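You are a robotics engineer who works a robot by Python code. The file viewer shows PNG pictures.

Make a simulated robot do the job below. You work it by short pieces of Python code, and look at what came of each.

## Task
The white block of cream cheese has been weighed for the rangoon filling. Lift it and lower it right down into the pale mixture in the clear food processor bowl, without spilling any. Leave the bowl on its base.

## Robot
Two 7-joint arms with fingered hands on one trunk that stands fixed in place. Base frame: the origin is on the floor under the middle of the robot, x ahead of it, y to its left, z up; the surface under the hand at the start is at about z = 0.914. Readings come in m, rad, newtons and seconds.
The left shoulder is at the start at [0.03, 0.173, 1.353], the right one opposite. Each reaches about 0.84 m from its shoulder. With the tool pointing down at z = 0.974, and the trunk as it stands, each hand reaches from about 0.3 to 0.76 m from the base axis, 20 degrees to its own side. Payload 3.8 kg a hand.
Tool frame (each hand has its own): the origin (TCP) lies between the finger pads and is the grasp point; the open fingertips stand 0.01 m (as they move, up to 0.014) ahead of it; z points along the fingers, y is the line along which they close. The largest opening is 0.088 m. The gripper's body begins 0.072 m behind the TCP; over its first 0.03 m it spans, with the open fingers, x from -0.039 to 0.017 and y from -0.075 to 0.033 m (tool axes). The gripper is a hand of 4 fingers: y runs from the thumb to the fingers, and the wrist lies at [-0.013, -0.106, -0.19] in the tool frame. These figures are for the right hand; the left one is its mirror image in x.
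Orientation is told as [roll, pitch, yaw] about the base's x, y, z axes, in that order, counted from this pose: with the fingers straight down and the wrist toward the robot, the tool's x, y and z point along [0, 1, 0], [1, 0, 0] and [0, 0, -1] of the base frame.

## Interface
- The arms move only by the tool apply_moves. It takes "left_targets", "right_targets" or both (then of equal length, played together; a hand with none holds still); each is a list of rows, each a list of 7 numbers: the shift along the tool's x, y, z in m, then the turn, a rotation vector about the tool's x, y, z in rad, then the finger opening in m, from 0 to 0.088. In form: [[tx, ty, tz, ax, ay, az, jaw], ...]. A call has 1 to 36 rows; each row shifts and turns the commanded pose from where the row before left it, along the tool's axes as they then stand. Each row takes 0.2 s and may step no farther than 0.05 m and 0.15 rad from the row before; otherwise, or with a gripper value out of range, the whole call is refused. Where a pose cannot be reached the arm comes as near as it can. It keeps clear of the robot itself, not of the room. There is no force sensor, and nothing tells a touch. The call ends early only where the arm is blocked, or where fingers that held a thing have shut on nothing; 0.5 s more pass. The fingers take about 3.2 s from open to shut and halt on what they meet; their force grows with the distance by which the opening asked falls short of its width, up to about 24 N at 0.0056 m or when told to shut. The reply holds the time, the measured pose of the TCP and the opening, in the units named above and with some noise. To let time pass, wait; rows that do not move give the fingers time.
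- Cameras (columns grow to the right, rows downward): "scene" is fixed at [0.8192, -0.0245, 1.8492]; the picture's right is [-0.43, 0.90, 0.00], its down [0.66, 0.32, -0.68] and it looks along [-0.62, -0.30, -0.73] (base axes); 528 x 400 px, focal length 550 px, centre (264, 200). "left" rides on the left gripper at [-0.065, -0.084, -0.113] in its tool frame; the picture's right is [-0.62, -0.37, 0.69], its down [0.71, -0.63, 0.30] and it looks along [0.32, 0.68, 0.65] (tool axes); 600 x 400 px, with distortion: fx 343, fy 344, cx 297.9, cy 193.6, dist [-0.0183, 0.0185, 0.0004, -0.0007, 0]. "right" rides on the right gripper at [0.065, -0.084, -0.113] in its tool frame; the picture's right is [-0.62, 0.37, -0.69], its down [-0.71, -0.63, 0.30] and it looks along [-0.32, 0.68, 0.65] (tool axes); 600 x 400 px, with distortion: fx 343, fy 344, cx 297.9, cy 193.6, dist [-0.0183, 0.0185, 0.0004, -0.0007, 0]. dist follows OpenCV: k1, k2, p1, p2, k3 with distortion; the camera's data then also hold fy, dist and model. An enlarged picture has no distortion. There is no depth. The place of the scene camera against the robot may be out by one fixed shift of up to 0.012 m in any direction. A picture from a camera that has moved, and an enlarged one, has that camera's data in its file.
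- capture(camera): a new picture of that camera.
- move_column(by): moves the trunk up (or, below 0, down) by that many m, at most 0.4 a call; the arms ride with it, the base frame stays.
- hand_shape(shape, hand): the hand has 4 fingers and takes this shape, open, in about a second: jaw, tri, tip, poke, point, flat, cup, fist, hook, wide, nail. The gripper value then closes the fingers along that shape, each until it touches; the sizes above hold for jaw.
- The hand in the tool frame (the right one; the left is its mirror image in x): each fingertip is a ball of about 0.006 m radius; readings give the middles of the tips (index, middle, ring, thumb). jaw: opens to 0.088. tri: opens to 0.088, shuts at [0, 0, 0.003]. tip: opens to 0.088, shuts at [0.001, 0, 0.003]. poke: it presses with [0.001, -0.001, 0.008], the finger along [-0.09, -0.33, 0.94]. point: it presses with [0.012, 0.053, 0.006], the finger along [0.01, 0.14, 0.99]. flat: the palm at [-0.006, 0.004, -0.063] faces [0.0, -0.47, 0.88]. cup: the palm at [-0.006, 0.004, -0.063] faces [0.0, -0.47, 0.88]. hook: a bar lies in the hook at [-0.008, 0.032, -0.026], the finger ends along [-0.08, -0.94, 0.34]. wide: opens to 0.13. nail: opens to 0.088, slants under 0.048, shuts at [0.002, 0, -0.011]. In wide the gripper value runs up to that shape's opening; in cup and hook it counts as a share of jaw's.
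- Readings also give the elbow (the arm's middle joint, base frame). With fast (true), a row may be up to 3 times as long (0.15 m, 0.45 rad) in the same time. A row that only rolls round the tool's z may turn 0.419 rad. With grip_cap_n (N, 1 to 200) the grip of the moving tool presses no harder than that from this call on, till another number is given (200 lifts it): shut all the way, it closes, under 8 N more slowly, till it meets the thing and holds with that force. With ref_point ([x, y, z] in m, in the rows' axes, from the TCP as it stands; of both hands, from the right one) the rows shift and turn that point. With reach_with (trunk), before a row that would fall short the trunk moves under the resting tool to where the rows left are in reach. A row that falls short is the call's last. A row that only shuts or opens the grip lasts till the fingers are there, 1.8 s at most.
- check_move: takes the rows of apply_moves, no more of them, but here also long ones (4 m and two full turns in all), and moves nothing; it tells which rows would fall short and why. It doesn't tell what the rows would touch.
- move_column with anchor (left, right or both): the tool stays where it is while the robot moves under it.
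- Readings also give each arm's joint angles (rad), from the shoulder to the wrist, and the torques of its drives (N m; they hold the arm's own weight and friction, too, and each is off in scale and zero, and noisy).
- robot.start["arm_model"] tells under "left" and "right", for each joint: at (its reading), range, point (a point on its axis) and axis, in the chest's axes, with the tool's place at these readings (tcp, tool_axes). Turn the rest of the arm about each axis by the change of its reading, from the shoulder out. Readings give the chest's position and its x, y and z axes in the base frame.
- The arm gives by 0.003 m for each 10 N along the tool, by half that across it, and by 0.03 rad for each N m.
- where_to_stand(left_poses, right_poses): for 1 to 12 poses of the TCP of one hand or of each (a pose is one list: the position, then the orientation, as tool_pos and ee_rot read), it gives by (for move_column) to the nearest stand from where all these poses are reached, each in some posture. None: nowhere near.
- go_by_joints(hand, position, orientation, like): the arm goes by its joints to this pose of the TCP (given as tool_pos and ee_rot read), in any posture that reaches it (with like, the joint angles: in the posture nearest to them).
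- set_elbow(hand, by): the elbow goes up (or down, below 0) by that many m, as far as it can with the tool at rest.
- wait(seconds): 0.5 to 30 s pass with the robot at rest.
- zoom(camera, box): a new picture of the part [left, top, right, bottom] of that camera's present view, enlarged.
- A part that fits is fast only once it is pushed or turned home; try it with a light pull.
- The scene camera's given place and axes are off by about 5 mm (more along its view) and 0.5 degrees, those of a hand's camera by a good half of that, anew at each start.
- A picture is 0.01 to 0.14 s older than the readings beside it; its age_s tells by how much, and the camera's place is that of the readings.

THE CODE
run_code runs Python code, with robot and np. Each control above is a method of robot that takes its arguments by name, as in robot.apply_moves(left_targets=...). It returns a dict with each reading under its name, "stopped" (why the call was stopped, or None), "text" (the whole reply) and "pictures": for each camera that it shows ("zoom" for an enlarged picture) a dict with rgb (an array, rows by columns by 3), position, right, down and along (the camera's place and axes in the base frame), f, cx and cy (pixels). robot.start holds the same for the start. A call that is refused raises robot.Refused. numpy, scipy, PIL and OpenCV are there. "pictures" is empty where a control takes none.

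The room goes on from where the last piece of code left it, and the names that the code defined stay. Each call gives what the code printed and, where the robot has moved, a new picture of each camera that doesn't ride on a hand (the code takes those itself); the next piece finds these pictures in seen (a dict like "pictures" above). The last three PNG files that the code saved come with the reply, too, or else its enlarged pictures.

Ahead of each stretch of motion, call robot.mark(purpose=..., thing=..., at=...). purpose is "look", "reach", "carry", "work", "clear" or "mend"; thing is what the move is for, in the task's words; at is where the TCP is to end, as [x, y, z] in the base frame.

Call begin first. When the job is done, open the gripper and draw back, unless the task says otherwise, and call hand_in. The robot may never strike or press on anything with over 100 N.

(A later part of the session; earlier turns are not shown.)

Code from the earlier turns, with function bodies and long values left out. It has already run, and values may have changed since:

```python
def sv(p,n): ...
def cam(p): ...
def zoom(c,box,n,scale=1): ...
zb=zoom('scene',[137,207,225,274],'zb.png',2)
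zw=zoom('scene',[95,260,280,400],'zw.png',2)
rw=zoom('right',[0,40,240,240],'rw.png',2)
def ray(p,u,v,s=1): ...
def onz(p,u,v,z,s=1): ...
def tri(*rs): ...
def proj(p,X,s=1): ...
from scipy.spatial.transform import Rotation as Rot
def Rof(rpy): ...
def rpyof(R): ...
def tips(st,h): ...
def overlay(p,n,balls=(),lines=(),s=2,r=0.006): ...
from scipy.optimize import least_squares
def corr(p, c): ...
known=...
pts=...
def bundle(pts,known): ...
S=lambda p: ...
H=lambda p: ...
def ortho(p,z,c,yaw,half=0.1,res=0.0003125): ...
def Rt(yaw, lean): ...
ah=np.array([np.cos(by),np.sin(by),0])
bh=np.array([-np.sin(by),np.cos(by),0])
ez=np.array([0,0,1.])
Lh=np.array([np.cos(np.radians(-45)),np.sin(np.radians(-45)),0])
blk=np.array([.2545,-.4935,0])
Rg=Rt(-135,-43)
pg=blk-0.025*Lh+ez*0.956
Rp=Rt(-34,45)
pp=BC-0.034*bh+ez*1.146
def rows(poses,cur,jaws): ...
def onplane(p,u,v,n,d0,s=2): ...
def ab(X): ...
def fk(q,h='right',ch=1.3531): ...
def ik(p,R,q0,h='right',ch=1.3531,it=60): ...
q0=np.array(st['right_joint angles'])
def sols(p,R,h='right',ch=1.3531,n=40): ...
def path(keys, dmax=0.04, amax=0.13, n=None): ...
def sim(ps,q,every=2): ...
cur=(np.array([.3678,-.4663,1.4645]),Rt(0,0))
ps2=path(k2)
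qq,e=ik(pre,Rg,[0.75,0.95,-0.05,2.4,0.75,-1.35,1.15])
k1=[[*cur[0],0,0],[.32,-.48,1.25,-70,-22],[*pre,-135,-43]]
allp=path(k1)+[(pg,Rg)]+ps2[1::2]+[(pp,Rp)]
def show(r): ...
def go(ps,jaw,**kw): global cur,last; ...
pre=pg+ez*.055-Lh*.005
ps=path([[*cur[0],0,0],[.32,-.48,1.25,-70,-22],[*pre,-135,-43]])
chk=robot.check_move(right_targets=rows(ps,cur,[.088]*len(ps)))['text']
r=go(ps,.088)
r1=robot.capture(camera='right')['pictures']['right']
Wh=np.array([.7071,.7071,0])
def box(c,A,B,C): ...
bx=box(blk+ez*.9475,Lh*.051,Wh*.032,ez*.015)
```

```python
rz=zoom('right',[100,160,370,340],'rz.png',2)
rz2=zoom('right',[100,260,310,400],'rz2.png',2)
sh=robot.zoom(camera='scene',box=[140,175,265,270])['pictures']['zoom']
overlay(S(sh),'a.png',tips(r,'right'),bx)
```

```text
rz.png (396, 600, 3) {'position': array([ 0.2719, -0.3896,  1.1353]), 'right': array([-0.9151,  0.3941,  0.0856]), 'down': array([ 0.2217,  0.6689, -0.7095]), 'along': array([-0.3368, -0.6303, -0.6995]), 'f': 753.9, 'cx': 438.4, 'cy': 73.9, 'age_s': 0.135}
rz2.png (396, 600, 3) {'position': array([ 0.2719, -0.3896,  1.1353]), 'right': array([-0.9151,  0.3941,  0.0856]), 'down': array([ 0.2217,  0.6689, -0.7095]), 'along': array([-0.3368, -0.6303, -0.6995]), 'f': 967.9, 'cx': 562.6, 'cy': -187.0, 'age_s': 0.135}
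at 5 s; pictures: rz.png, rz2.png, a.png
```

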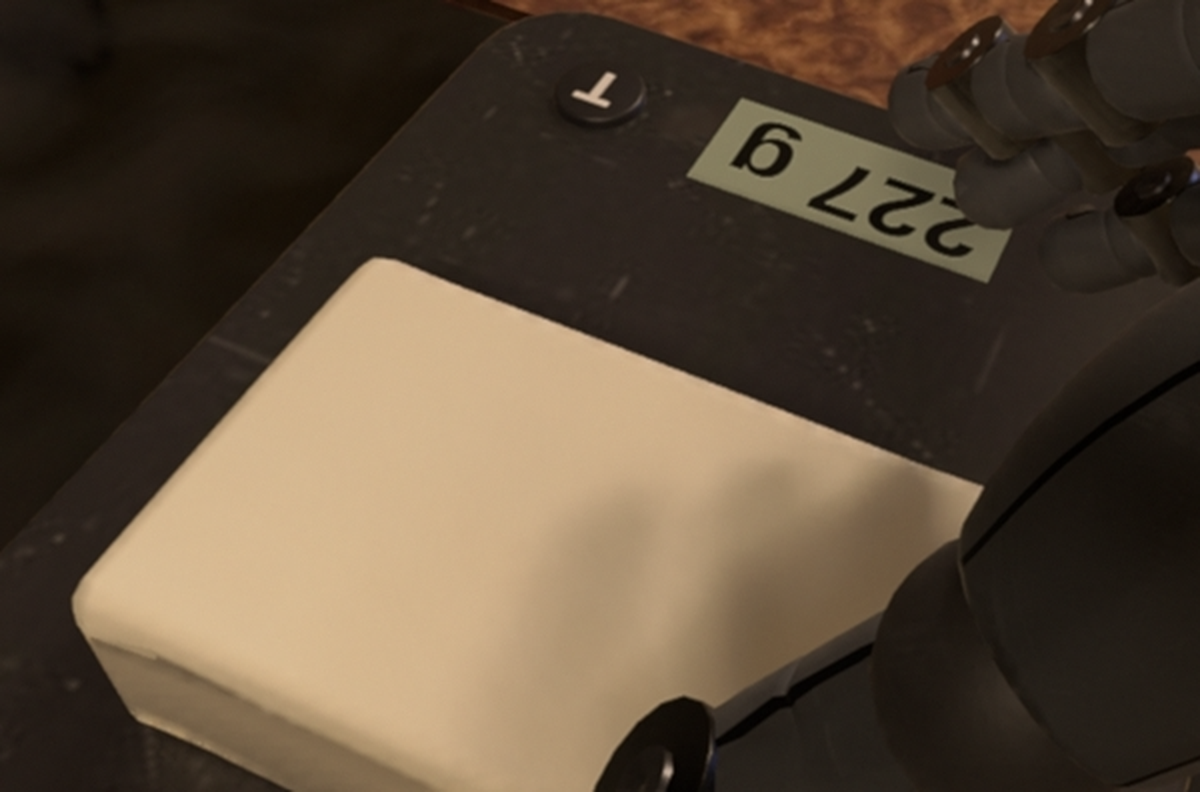

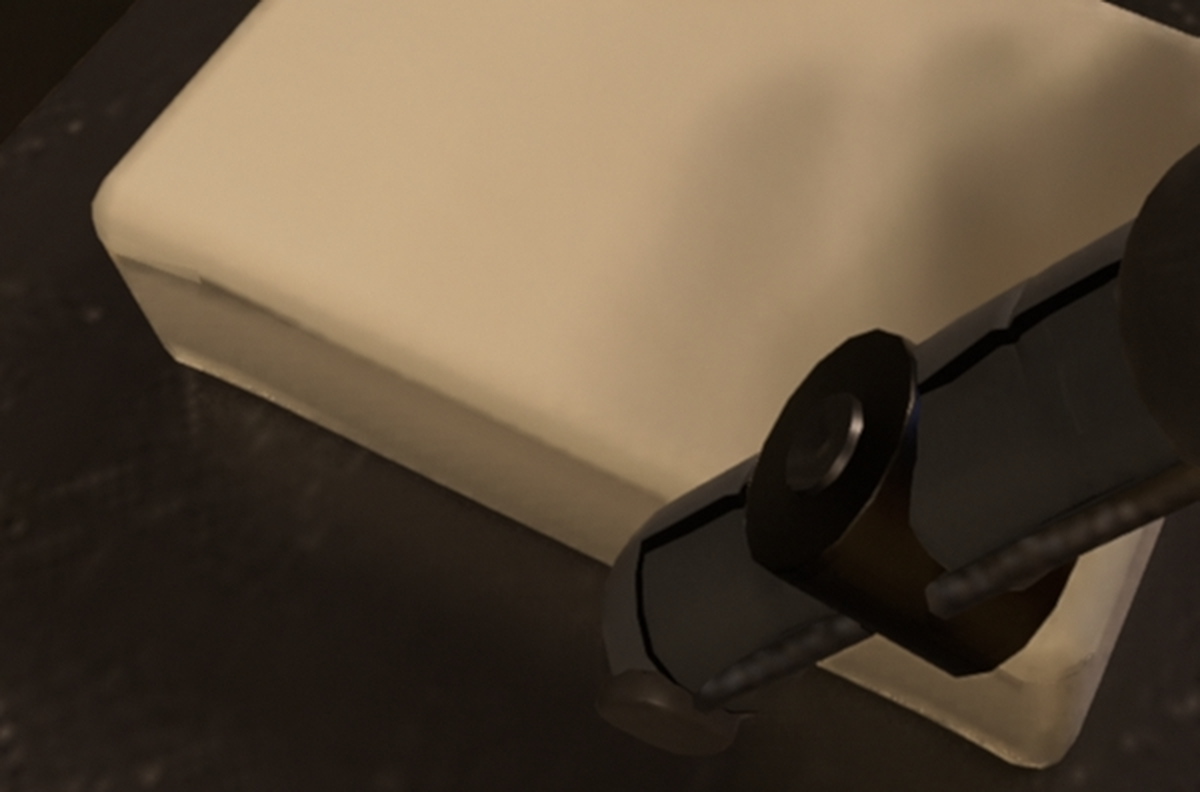

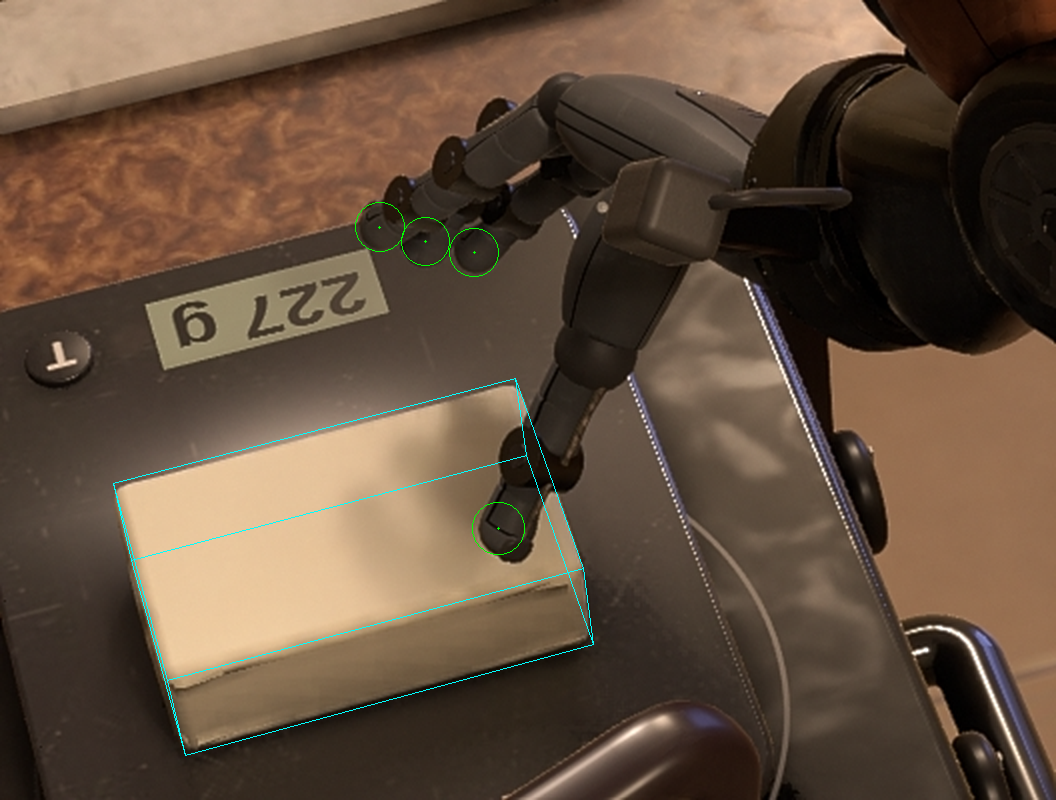

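```python
t1=tips(r,'right')
known2=known+[('s',sh,t1[0],(380,226)),('s',sh,t1[1],(426,241)),('s',sh,t1[2],(475,252)),('s',sh,t1[3],(501,527))]
pts2=dict(pts,d1=[('s',zb,(243,49)),('r',rz,(740,98))],d2=[('s',zb,(269,142)),('r',rz,(686,176))],d3=[('s',zb,(588,61)),('r',rz,(989,283))],
 notch=[('s',zb,(353,572)),('r',rz2,(201,280))])
cs,cr,P=bundle(pts2,known2)
for z in (0.960,0.963):
    c=[onz(S(zb),*uv,z,2) for uv in [(197,308),(769,160),(862,428),(277,592)]]
    print(z,np.array(c),np.mean(c,0))
    print([onz(H(rz),*uv,z,2) for uv in [(375,252),(66,605),(983,487)]],onz(H(rz2),1100,690,z,2))
print([onz(H(rz2),*uv,.933,2) for uv in [(175,360),(1058,785)]],[onz(S(zb),*uv,.933,2) for uv in [(300,684),(872,527)]])
```

```text
cost 2.751783019637551 cs [-0.0007  0.0051  0.0077 -0.0049 -0.0052  0.003 ] cr [-0.0003 -0.0008 -0.0008  0.0003 -0.0002  0.0028]
sp_top [ 0.526  -0.3083  1.1638] [0.001  0.001  0.0019]
sp_base [ 0.5268 -0.3075  1.1056] [0.001  0.001  0.0022]
h1 [ 0.4491 -0.3295  1.1757] [0.0009 0.0009 0.0017]
h2 [ 0.4561 -0.3154  1.1768] [0.001  0.0009 0.0017]
bc [ 0.3132 -0.5073  0.9596] [0.0018 0.0018 0.0036]
logo [ 0.3214 -0.4555  0.9328] [0.0018 0.0016 0.0037]
st1 [ 0.4063 -0.6184  0.9144] [0.0015 0.0025 0.0041]
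st2 [ 0.4261 -0.5896  0.9144] [0.0014 0.0023 0.0039]
st3 [ 0.4533 -0.6029  0.9147] [0.0014 0.0023 0.0039]
d1 [ 0.1935 -0.5974  0.9306] [0.0017 0.0026 0.0031]
d2 [ 0.2103 -0.5808  0.93  ] [0.0016 0.0024 0.003 ]
d3 [ 0.1653 -0.5403  0.9263] [0.0035 0.0037 0.0057]
notch [ 0.3041 -0.4976  0.959 ] [0.0009 0.0013 0.0021]
0.96 [[ 0.2678 -0.5528  0.96  ]
 [ 0.1956 -0.4803  0.96  ]
 [ 0.241  -0.4354  0.96  ]
 [ 0.3136 -0.5064  0.96  ]] [ 0.2545 -0.4937  0.96  ]
[array([ 0.2684, -0.5527,  0.96  ]), array([ 0.3133, -0.5077,  0.96  ]), array([ 0.1997, -0.4834,  0.96  ])] [ 0.2396 -0.4333  0.96  ]
0.963 [[ 0.2697 -0.551   0.963 ]
 [ 0.1977 -0.4787  0.963 ]
 [ 0.243  -0.434   0.963 ]
 [ 0.3154 -0.5048  0.963 ]] [ 0.2564 -0.4921  0.963 ]
[array([ 0.2685, -0.5499,  0.963 ]), array([ 0.3126, -0.5057,  0.963 ]), array([ 0.2009, -0.4818,  0.963 ])] [ 0.2402 -0.4326  0.963 ]
[array([ 0.312 , -0.5051,  0.933 ]), array([ 0.2414, -0.434 ,  0.933 ])] [array([ 0.313 , -0.5069,  0.933 ]), array([ 0.2416, -0.4355,  0.933 ])]
at 5 s; pictures: none, as the robot has not moved
```

```python
blk=np.array([.255,-.4933,0]); pg=blk-0.025*Lh+ez*0.956+np.array([-.0003,-.001,0])
bx=box(blk+ez*.947,Lh*.051,Wh*.032,ez*.015)
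robot.mark(purpose='reach',thing='block of cream cheese',at=[float(v) for v in pg])
r=go([(pre+(pg-pre)*s,Rg) for s in (.35,.65,.88,1)],[.088,.086,.084,.082])
r2=robot.capture(camera='right')['pictures']['right']
overlay(H(r2),'r1.png',tips(r,'right'),bx)
sh=robot.zoom(camera='scene',box=[140,190,250,273])['pictures']['zoom']
overlay(S(sh),'a.png',tips(r,'right'),bx)
T=tips(r,'right'); print(np.stack([(T-blk)@Lh,(T-blk)@Wh,T[:,2]],1))
```

```text
None
clock 5.9
right_tool_pos [0.2369, -0.4774, 0.9554]
right_ee_rot [0.75, 0.0, -2.354]
right_grip_width 0.0799
right_fingertips [[0.0051, 0.0473, 0.0027], [-0.0094, 0.047, 0.0028], [-0.0229, 0.0471, 0.0009], [0.0, -0.0481, 0.0024]]
right_joint angles [1.398, 1.302, 0.499, 2.185, 0.447, -1.768, 0.7]
right_joint torques [-2.34, -10.4, 2.31, 2.86, -0.14, -0.63, 0.14]
right_elbow [0.1005, -0.4863, 1.2966]
chest position [-0.0003, -0.0012, 1.3531]
err [-0.0001 -0.0008 -0.0006] [ 0.0015 -0.0005 -0.0016]
[[-0.0184 -0.0488  0.9569]
 [-0.0289 -0.0486  0.9469]
 [-0.0401 -0.0487  0.9391]
 [-0.0225  0.0465  0.9536]]
at 6 s; pictures: scene, r1.png, a.png
```

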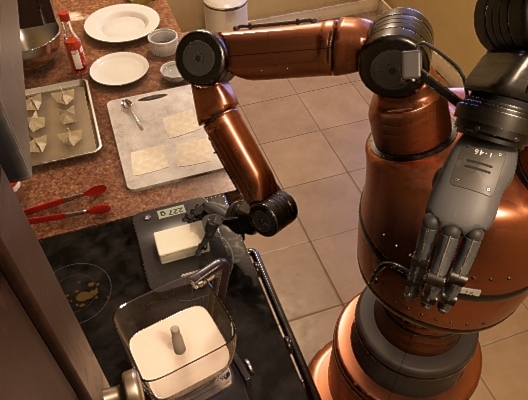

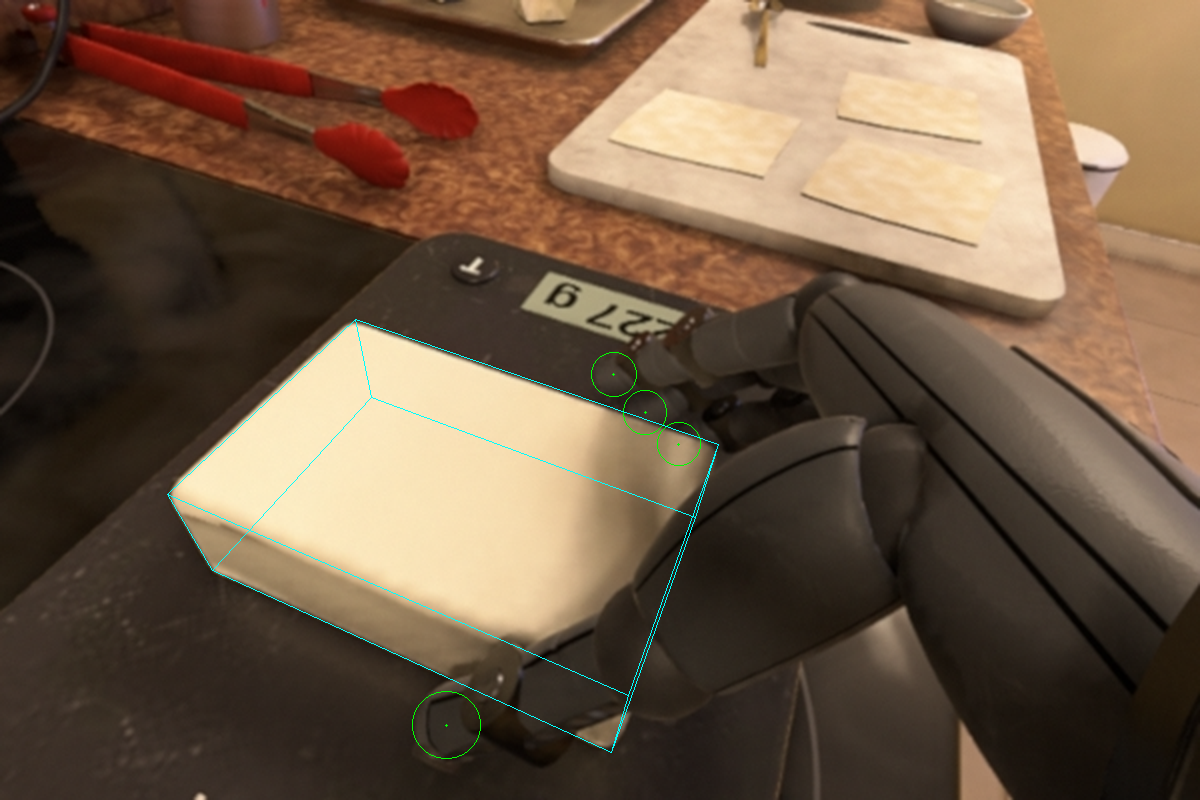

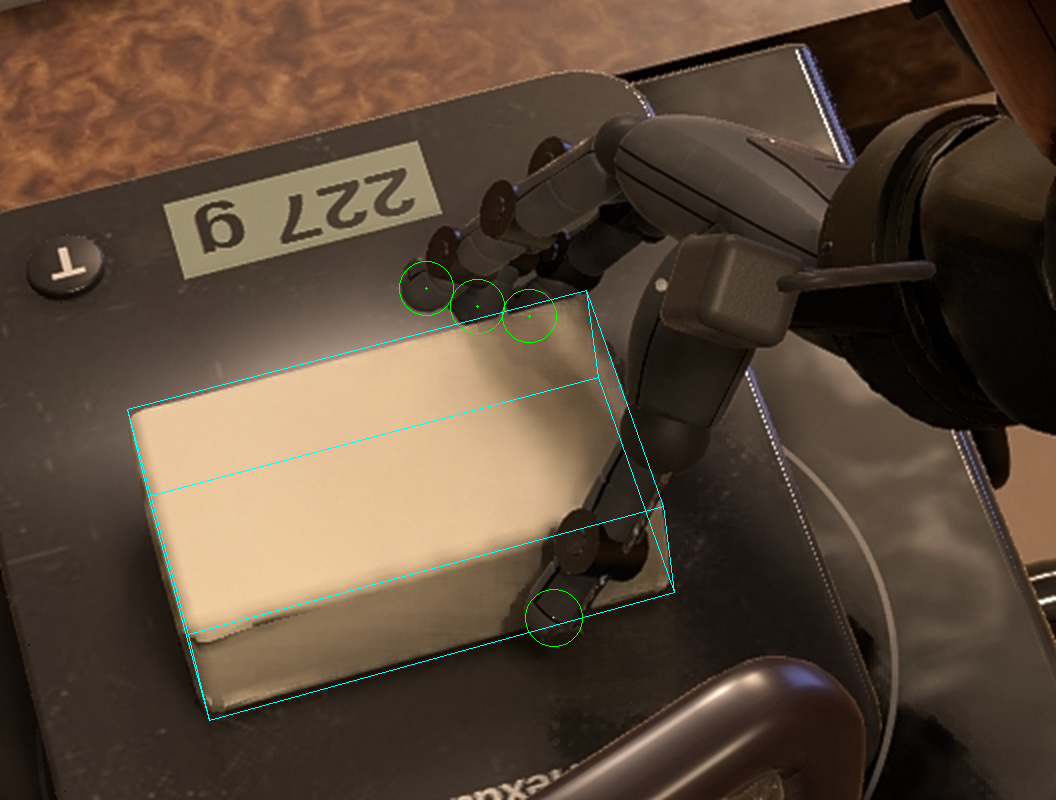

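```python
robot.mark(purpose='reach',thing='block of cream cheese',at=[float(v) for v in pg])
r=go([cur],0.0,grip_cap_n=14)
def look(box_=None,sb=[140,190,250,273]):
    global rc,sh
    rc=robot.capture(camera='right')['pictures']['right']
    overlay(H(rc),'r1.png',tips(last,'right'),box_ or [])
    sh=robot.zoom(camera='scene',box=sb)['pictures']['zoom']
    overlay(S(sh),'a.png',tips(last,'right'),box_ or [])
look(bx)
T=tips(r,'right'); print(np.stack([(T-blk)@Lh,(T-blk)@Wh,T[:,2]],1))
```

```text
None
clock 7.6
right_tool_pos [0.2362, -0.477, 0.9547]
right_ee_rot [0.75, 0.0, -2.354]
right_grip_width 0.0601
right_fingertips [[0.005, 0.0358, 0.003], [-0.0085, 0.0353, 0.0037], [-0.0225, 0.0367, 0.0], [0.0001, -0.037, 0.003]]
right_joint angles [1.398, 1.304, 0.499, 2.185, 0.447, -1.77, 0.7]
right_joint torques [-2.57, -10.19, 2.73, 2.58, -0.21, -0.75, 0.14]
right_elbow [0.1034, -0.4828, 1.2998]
chest position [-0.0004, -0.0012, 1.3531]
err [-0.0008 -0.0004 -0.0013] [ 0.0015 -0.0005 -0.0016]
[[-0.019  -0.0376  0.9559]
 [-0.0284 -0.0371  0.9462]
 [-0.0412 -0.0385  0.9394]
 [-0.0228  0.0352  0.9526]]
at 8 s; pictures: scene, r1.png, a.png
```

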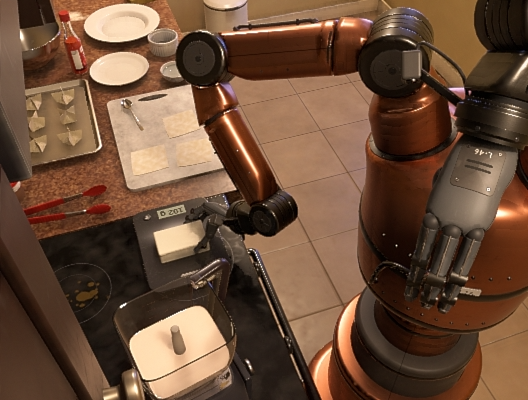

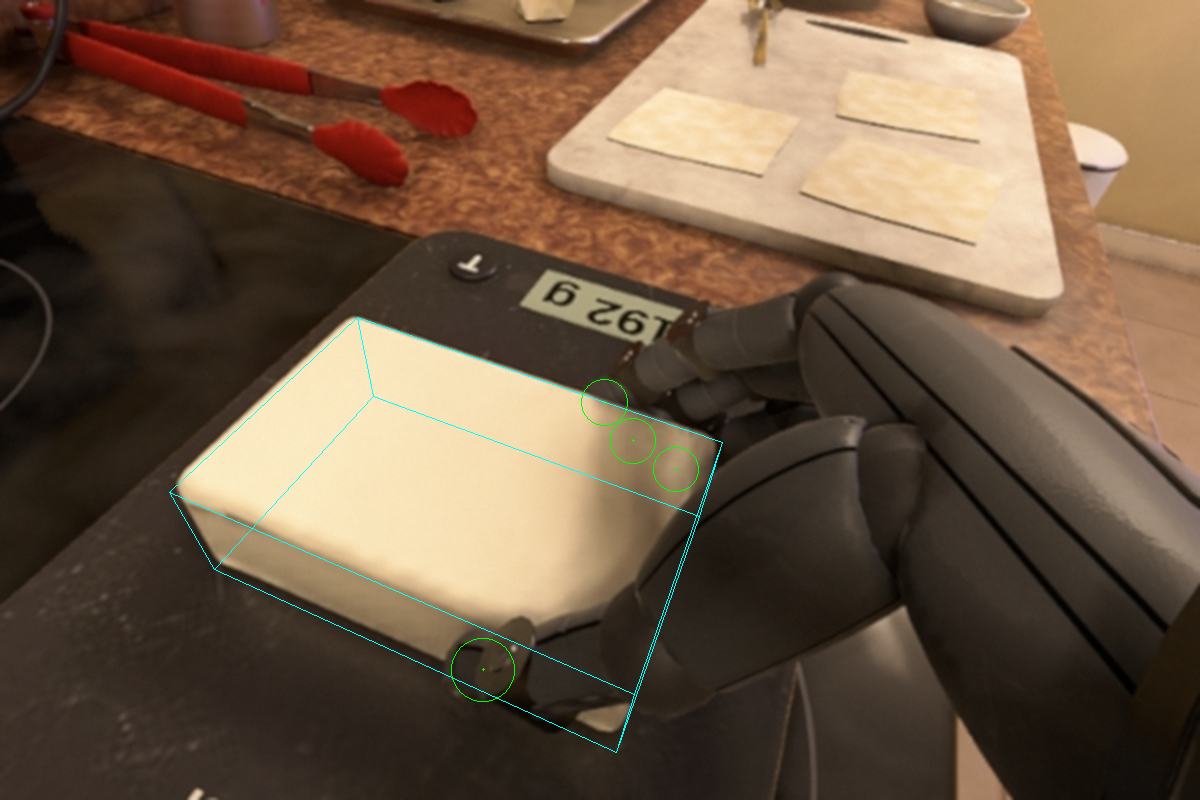

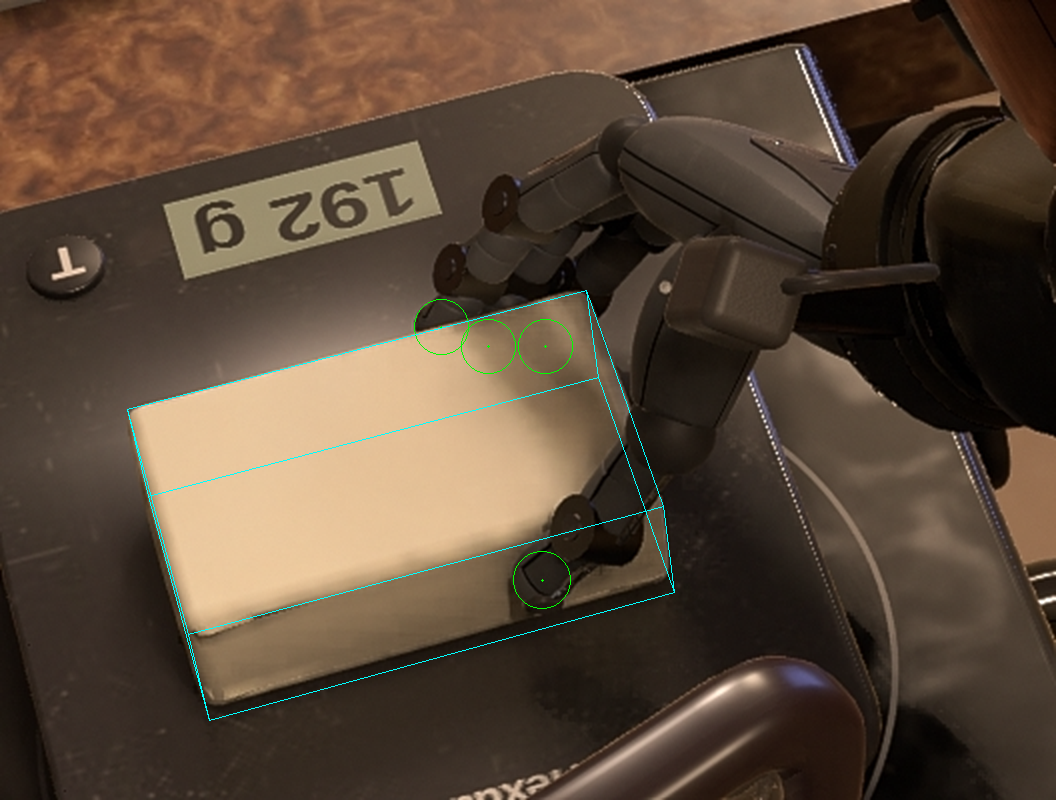

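```python
pm=np.array(last['right_tool_pos']);Rm=Rof(last['right_ee_rot'])
# block pose in the tool frame
cb_t=Rm.T@(blk+ez*.9485-pm); Rb_t=Rm.T@np.stack([Lh,Wh,ez],1)@Rot.from_rotvec([np.radians(3),0,0]).as_matrix()
hb=np.array([.051,.032,.015])
def bpose(p=None,R=None):
    if p is None: p=np.array(last['right_tool_pos']);R=Rof(last['right_ee_rot'])
    return p+R@cb_t,R@Rb_t
def bbox(p=None,R=None):
    c,B=bpose(p,R); return box(c,*(B*hb).T)
robot.mark(purpose='carry',thing='block of cream cheese',at=[float(v) for v in pp])
r=go([(pg+ez*h+Lh*h*.1,Rt(-135,l)) for h,l in ((.008,-43),(.022,-43),(.04,-41),(.06,-37))],0.0)
look(bbox(),[135,165,255,256])
```

```text
None
clock 8.9
right_tool_pos [0.2406, -0.4815, 1.0174]
right_ee_rot [0.645, 0.002, -2.357]
right_grip_width 0.0603
right_fingertips [[0.005, 0.0358, 0.003], [-0.0085, 0.0353, 0.0037], [-0.0225, 0.0367, 0.0], [0.0001, -0.037, 0.003]]
right_joint angles [1.435, 1.094, 0.651, 2.334, 0.656, -1.705, 0.579]
right_joint torques [-2.07, -11.16, 3.56, 2.44, -0.35, -1.01, 0.2]
right_elbow [0.0927, -0.4916, 1.3641]
chest position [0.0002, -0.0009, 1.3509]
err [-0.0007 -0.0006  0.0014] [ 0.0011 -0.0008  0.0018]
at 9 s; pictures: scene, r1.png, a.png
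```

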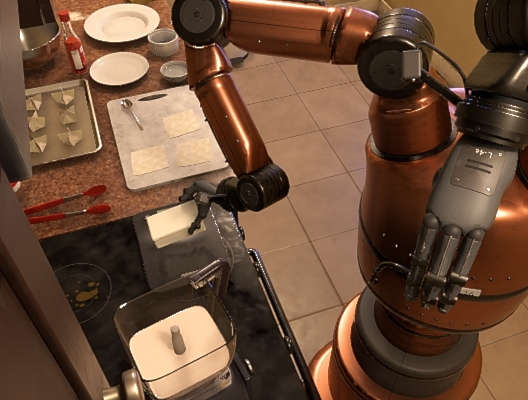

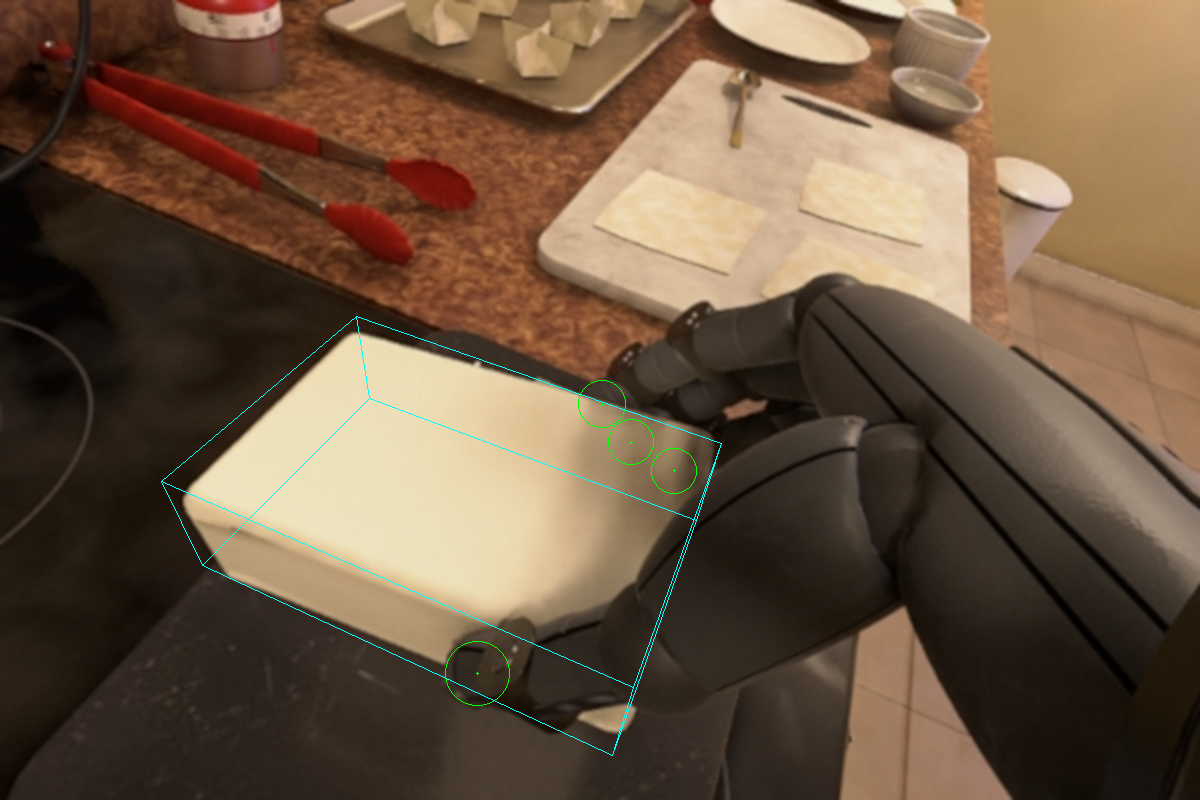

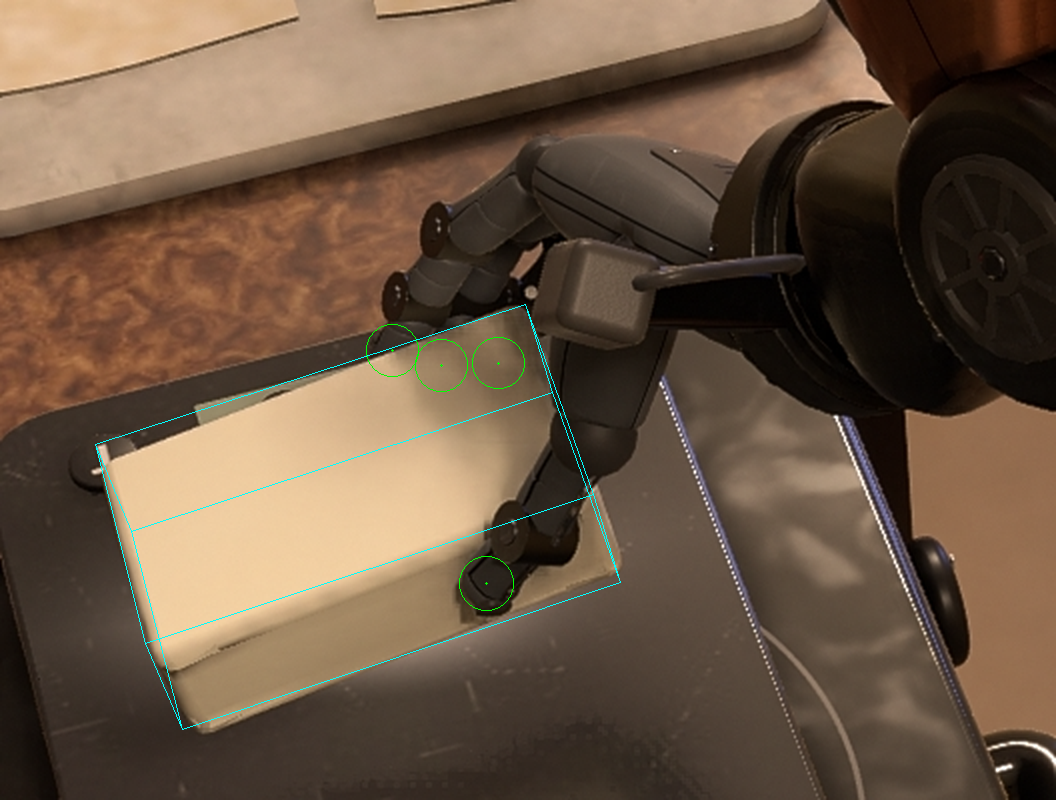

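```python
BC=np.array([.5264,-.3079,0])
over=BC-0.030*bh+ez*1.275
k2=[[*cur[0],-135,-37],[.30,-.50,1.16,-108,-5],[.40,-.445,1.272,-70,23],[.47,-.375,1.29,-45,36],[*over,-34,40]]
ps=path(k2,dmax=.035,amax=.115)
for p,R in ps:
    V=np.array([v for L in bbox(p,R) for v in L]); A=np.array([ab(v) for v in V])
    print(p,'a',A[:,0].max().round(3),'b',A[:,1].max().round(3),'zmin',A[:,2].min().round(3),'cam',ab(p+R@[.065,-.084,-.113]))
chk=robot.check_move(right_targets=rows(ps+[(over-ez*.14,ps[-1][1])],cur,[0]*(len(ps)+1)))['text']; print(chk)
assert chk.startswith('every row')
robot.mark(purpose='carry',thing='block of cream cheese',at=[float(v) for v in over])
r=go(ps,0.0)
def rr(a,b,z,rad=.025):
    out=[]
    for k,(sa,sb) in enumerate(((1,1),(-1,1),(-1,-1),(1,-1))):
        for t in np.linspace(k*np.pi/2,(k+1)*np.pi/2,7):
            out.append(BC+ah*(sa*(a-rad)+rad*np.cos(t))+bh*(sb*(b-rad)+rad*np.sin(t))+ez*z)
    return out+out[:1]
def bowl(): return [rr(.0695,.0625,1.177),rr(.063,.057,1.1055),[BC+ez*1.1055,BC+ez*1.164]]
look(bbox()+bowl(),[70,225,300,400])
```

```text
[ 0.2484 -0.4876  1.0407] a -0.05 b -0.266 zmin 1.003 cam [-0.1233 -0.2206  1.171 ]
[ 0.2563 -0.4926  1.0646] a -0.043 b -0.268 zmin 1.021 cam [-0.1079 -0.2208  1.1947]
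[ 0.2649 -0.4961  1.0877] a -0.037 b -0.267 zmin 1.039 cam [-0.0932 -0.218   1.2166]
[ 0.2742 -0.4983  1.1098] a -0.029 b -0.26 zmin 1.056 cam [-0.0796 -0.2126  1.2366]
[ 0.2841 -0.4995  1.1309] a -0.021 b -0.251 zmin 1.072 cam [-0.067  -0.2049  1.2548]
[ 0.2947 -0.5     1.1508] a -0.014 b -0.241 zmin 1.088 cam [-0.0557 -0.1952  1.271 ]
[ 0.3058 -0.4996  1.1696] a -0.007 b -0.231 zmin 1.103 cam [-0.0458 -0.1837  1.2856]
[ 0.318  -0.4964  1.1886] a -0.001 b -0.218 zmin 1.119 cam [-0.0383 -0.1688  1.2999]
[ 0.3309 -0.4908  1.2072] a 0.004 b -0.204 zmin 1.135 cam [-0.0332 -0.1511  1.3134]
[ 0.3445 -0.4832  1.2248] a 0.008 b -0.19 zmin 1.151 cam [-0.0303 -0.1314  1.3256]
[ 0.3587 -0.4742  1.2409] a 0.011 b -0.174 zmin 1.165 cam [-0.0293 -0.1104  1.3361]
[ 0.3732 -0.4642  1.2547] a 0.014 b -0.159 zmin 1.178 cam [-0.0301 -0.0888  1.3441]
[ 0.3881 -0.4535  1.2657] a 0.017 b -0.144 zmin 1.188 cam [-0.0323 -0.0674  1.3492]
[ 0.4031 -0.4428  1.2733] a 0.02 b -0.129 zmin 1.195 cam [-0.0358 -0.0467  1.3507]
[ 0.418  -0.4299  1.2793] a 0.021 b -0.114 zmin 1.2 cam [-0.0416 -0.0255  1.3506]
[ 0.4332 -0.4145  1.2845] a 0.022 b -0.098 zmin 1.205 cam [-0.0495 -0.0034  1.3498]
[ 0.4493 -0.397   1.2883] a 0.023 b -0.08 zmin 1.209 cam [-0.0585  0.0192  1.3478]
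[ 0.4671 -0.3781  1.29  ] a 0.025 b -0.06 zmin 1.211 cam [-0.0676  0.0421  1.344 ]
[ 0.4875 -0.3566  1.2857] a 0.028 b -0.037 zmin 1.207 cam [-0.0762  0.0666  1.3348]
[ 0.5096 -0.3328  1.275 ] a 0.031 b -0.01 zmin 1.197 cam [-0.084   0.0924  1.3198]
every row is in reach
right fingertips at the last pose, as now bent (base frame): [[0.539, -0.35, 1.13], [0.533, -0.359, 1.139], [0.529, -0.367, 1.15], [0.477, -0.313, 1.133]]
None
clock 13.5
right_tool_pos [0.5118, -0.3316, 1.2745]
right_ee_rot [-0.699, 0.0, -0.59]
right_grip_width 0.0603
right_fingertips [[0.005, 0.0358, 0.003], [-0.0085, 0.0353, 0.0037], [-0.0225, 0.0367, 0.0], [0.0005, -0.0372, 0.0026]]
right_joint angles [0.578, 0.806, 0.915, 1.703, 1.304, -1.7, -1.969]
right_joint torques [-5.93, -13.38, 4.87, -1.39, -0.9, -0.43, 0.15]
right_elbow [0.2545, -0.3484, 1.5082]
chest position [0.0008, -0.0013, 1.3537]
err [ 0.0022  0.0012 -0.0005] [-0.0022 -0.0009 -0.0026]
at 13 s; pictures: scene, r1.png, a.png
```

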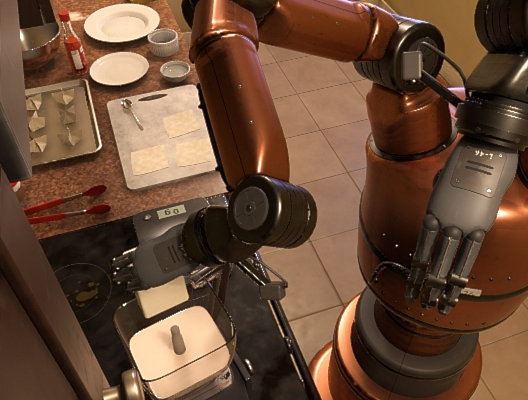

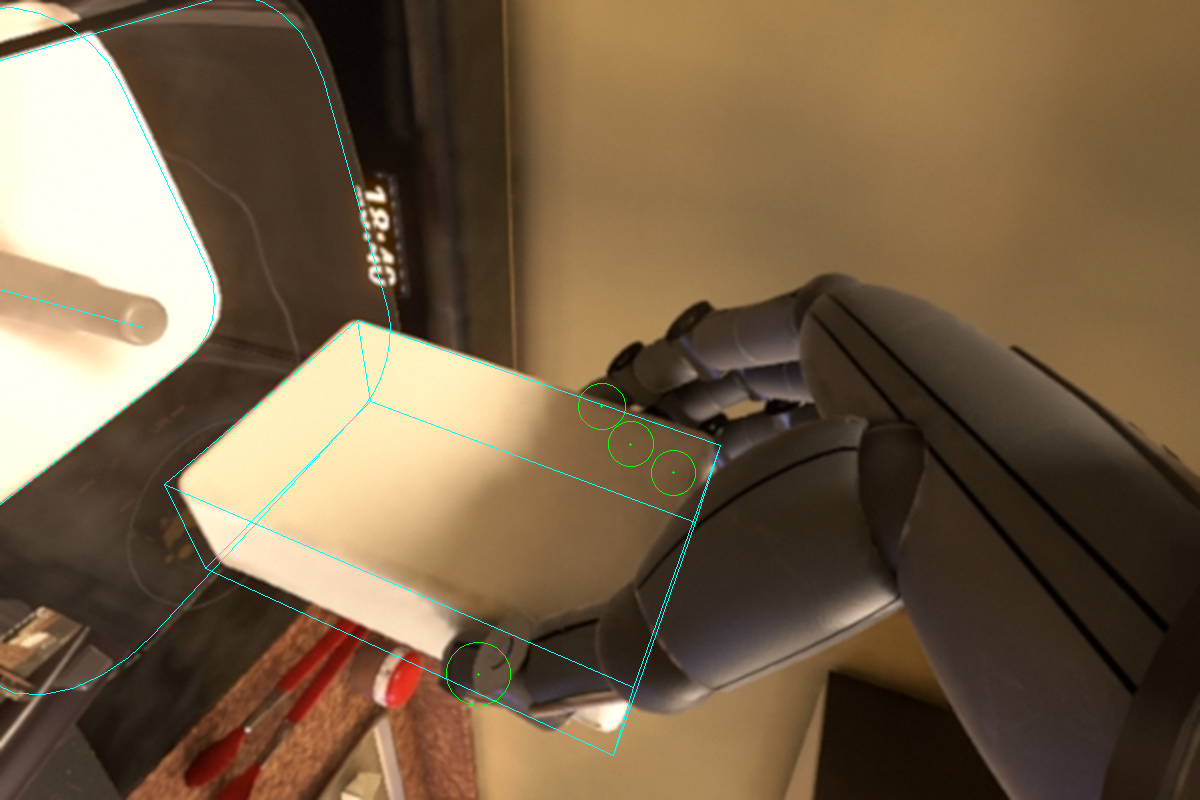

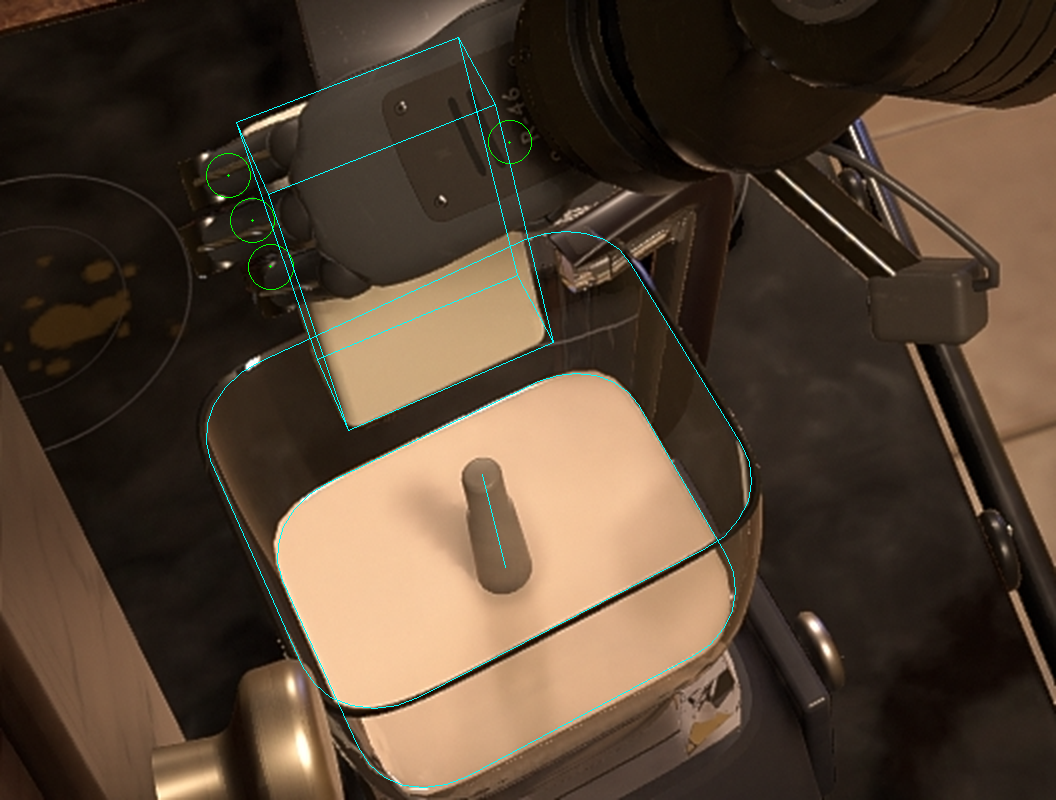

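```python
from scipy.ndimage import map_coordinates, gaussian_filter
def edgepts(p,segs,w=7,n=6):
    g=gaussian_filter(np.asarray(p['rgb'],float).mean(2),.6); out=[]
    for a_,b_ in segs:
        a_,b_=np.array(a_,float),np.array(b_,float); d=(b_-a_)/np.linalg.norm(b_-a_); nn=np.array([-d[1],d[0]])
        for t in np.linspace(0,1,n):
            ss=np.linspace(-w,w,57); Q=a_+(b_-a_)*t+ss[:,None]*nn
            v=map_coordinates(g,((Q[:,::-1]+.5)/2-.5).T,order=3); out.append(Q[np.argmax(np.abs(np.gradient(v)))])
    return out
def raydist(o,d,c,B,h):
    o2=B.T@(o-c); d2=B.T@d; t0=-o2@d2
    t=t0+np.linspace(-.07,.07,561); X=o2+t[:,None]*d2; qv=np.abs(X)-h
    return (np.linalg.norm(np.maximum(qv,0),axis=1)+np.minimum(qv.max(1),0)).min()
def fitbox(obs,c0,B0,h0,fitsize=False,rad=.004):
    rs=[ray(p,*uv,2) for p,uvs in obs for uv in uvs]
    def res(x):
        h=h0+(x[6:9] if fitsize else 0); B=B0@Rot.from_rotvec(x[3:6]).as_matrix()
        return np.concatenate([[(raydist(o,d,c0+x[:3],B,h-rad)-rad)/.0006 for o,d in rs],x[:3]/.004,x[3:6]/.08,x[6:9]/.002])
    s=least_squares(res,np.zeros(9),loss='soft_l1',x_scale=[.001]*3+[.02]*3+[.001]*3)
    print('rms mm',np.sqrt(np.mean(s.fun[:len(rs)]**2))*.6,s.x)
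    return c0+s.x[:3],B0@Rot.from_rotvec(s.x[3:6]).as_matrix(),h0+(s.x[6:9] if fitsize else 0)
obs0=[(S(zb),edgepts(zb,[((230,299),(735,169)),((782,195),(852,395)),((330,674),(845,532)),((205,350),(260,570))])),
      (H(rz),edgepts(rz,[((410,266),(960,479)),((350,277),(95,565)),((85,632),(130,707))])),
      (H(rz2),edgepts(rz2,[((200,372),(590,556)),((840,673),(990,753)),((1150,560),(1085,720))])),
      (H(r2),edgepts(r2,[((370,326),(690,436)),((335,336),(185,478)),((176,508),(205,558)),((230,576),(420,662))]))]
c_,B_,hb2=fitbox(obs0,blk+ez*.947,np.stack([Lh,Wh,ez],1),hb,True); print(c_,hb2*2)
obs=[(H(rc),edgepts(rc,[((372,324),(500,366)),((338,333),(195,463)),((186,505),(216,554)),((238,570),(430,654)),((585,723),(605,730))])),
     (S(sh),edgepts(sh,[((315,330),(343,412)),((362,423),(530,350)),((520,245),(543,315)),((252,125),(295,106))]))]
c0,B0=bpose(); c1,B1,_=fitbox(obs,c0,B0,hb2)
hb=hb2
pm=np.array(last['right_tool_pos']);Rm=Rof(last['right_ee_rot'])
cb_t=Rm.T@(c1-pm);Rb_t=Rm.T@B1
Fb=np.stack([ah,bh,ez],1)
print('tcp',ab(pm),'centre',ab(c1),'bottom',ab(c1+B1[:,0]*hb[0]),'top',ab(c1-B1[:,0]*hb[0]));print(Fb.T@B1)
X,e=tri(ray(H(rc),143,320,2),ray(S(zw),456,392,2),ray(H(rw),401,303,2));print('spindle',ab(X),e)
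overlay(H(rc),'r1.png',tips(last,'right'),bbox()+bowl());overlay(S(sh),'a.png',tips(last,'right'),bbox()+bowl())
```

```text
rms mm 0.31271604417086923 [ 0.0006  0.0006  0.0016 -0.0011  0.0033 -0.0013  0.0007 -0.      0.0008]
[ 0.2556 -0.4927  0.9486] [0.1033 0.064  0.0316]
rms mm 0.869251599623794 [0.0023 0.0005 0.0012 0.0168 0.0086 0.0235 0.     0.     0.    ]
tcp [ 0.0011 -0.0278  1.2745] centre [ 0.001  -0.0293  1.2503] bottom [-0.0001 -0.0234  1.199 ] top [ 0.0022 -0.0352  1.3016]
[[-0.0222 -0.9976  0.0656]
 [ 0.1143  0.0627  0.9915]
 [-0.9932  0.0295  0.1126]]
spindle [0.0005 0.0001 1.1635] [0.0014, 0.0009, 0.0007]
at 13 s; pictures: r1.png, a.png
```

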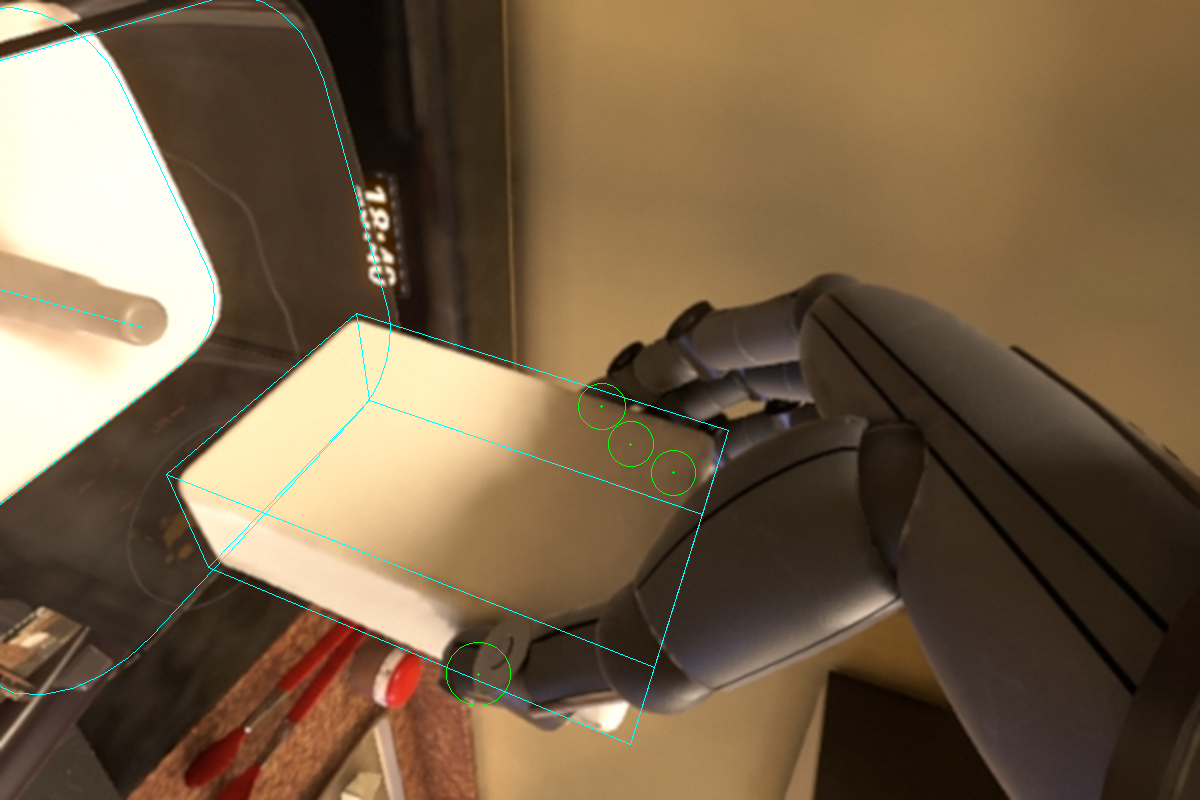

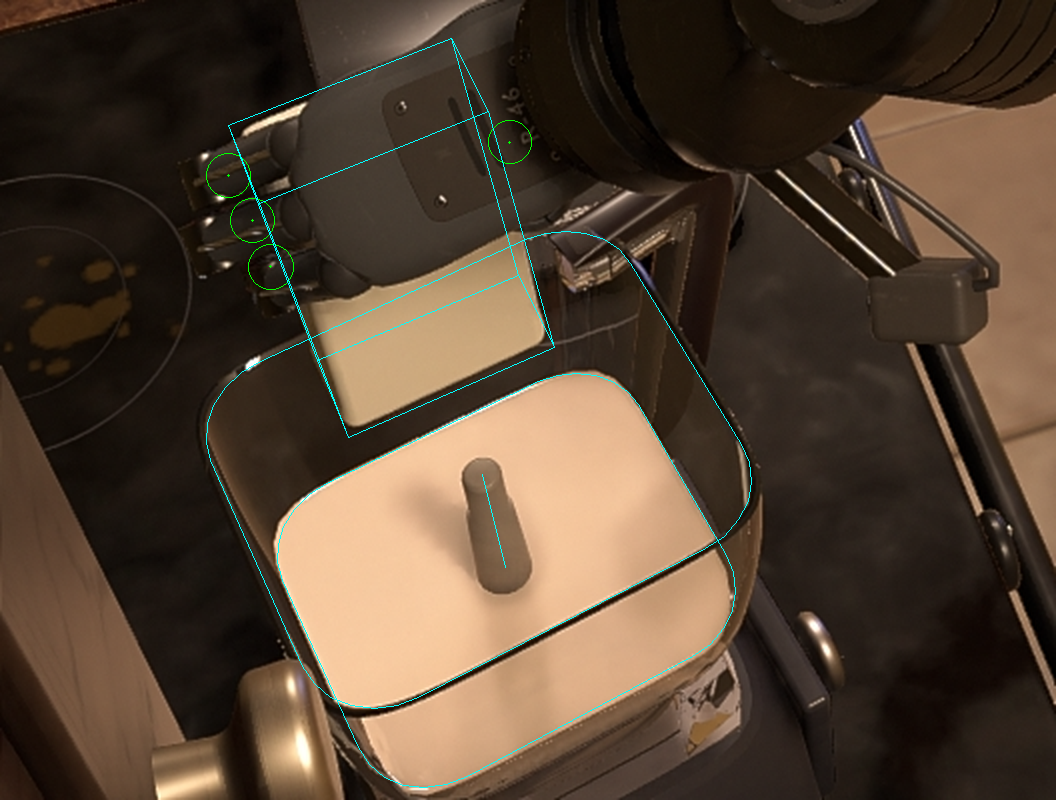

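```python
bot_t=cb_t+Rb_t[:,0]*hb[0]
off=np.array([.0012,.0007,-.0004])
def at_bottom(a,b,z,yaw,lean):
    R=Rt(yaw,lean); return (BC+a*ah+b*bh+z*ez-R@bot_t-off,R)
ps=[at_bottom(*k) for k in [(0,-.029,1.192,-32.5,41.5),(-.001,-.033,1.180,-31.3,42.7),(-.001,-.0335,1.164,-31,43),(-.001,-.0335,1.148,-31,43),(-.001,-.033,1.133,-31,43),(-.001,-.0325,1.120,-31,43),(-.001,-.032,1.110,-31,43)]]
robot.mark(purpose='carry',thing='block of cream cheese',at=[float(v) for v in at_bottom(-.001,-.03,1.06,-31,43)[0]])
r=go(ps,0.0)
look(bbox()+bowl(),[90,240,300,400])
c1,B1=bpose(); print('tcp',ab(np.array(r['right_tool_pos'])),'bottom',ab(c1+B1[:,0]*hb[0]),'top',ab(c1-B1[:,0]*hb[0])); print(np.array([ab(t) for t in tips(r,'right')]))
rz3=zoom('right',[0,60,300,320],'rz3.png',2)
```

```text
None
clock 15.9
right_tool_pos [0.5068, -0.338, 1.1867]
right_ee_rot [-0.753, -0.002, -0.539]
right_grip_width 0.0581
right_fingertips [[0.005, 0.0358, 0.003], [-0.0085, 0.0353, 0.0037], [-0.0229, 0.0356, 0.0008], [0.0005, -0.0365, 0.0031]]
right_joint angles [0.585, 0.948, 0.789, 1.772, 1.152, -1.662, -1.848]
right_joint torques [-5.61, -13.84, 5.1, -0.91, -0.76, -0.67, 0.11]
right_elbow [0.2751, -0.3564, 1.4666]
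chest position [0.0012, -0.0011, 1.3537]
err [-0.0005 -0.0023  0.0007] [-0.0029 -0.0025 -0.0001]
tcp [ 0.0006 -0.0359  1.1867] bottom [-0.0005 -0.0356  1.1111] top [ 0.0019 -0.0418  1.2142]
[[ 0.0363 -0.0324  1.1812]
 [ 0.0363 -0.0427  1.1899]
 [ 0.037  -0.0512  1.2018]
 [-0.0358 -0.0397  1.184 ]]
rz3.png (396, 600, 3) {'position': array([ 0.4994, -0.1863,  1.2225]), 'right': array([ 0.3259, -0.17  ,  0.93  ]), 'down': array([-0.9159, -0.3007,  0.266 ]), 'along': array([ 0.2344, -0.9385, -0.2537]), 'f': 521.7, 'cx': 480.2, 'cy': 203.4, 'age_s': 0.133}
at 16 s; pictures: scene, r1.png, a.png, rz3.png
```

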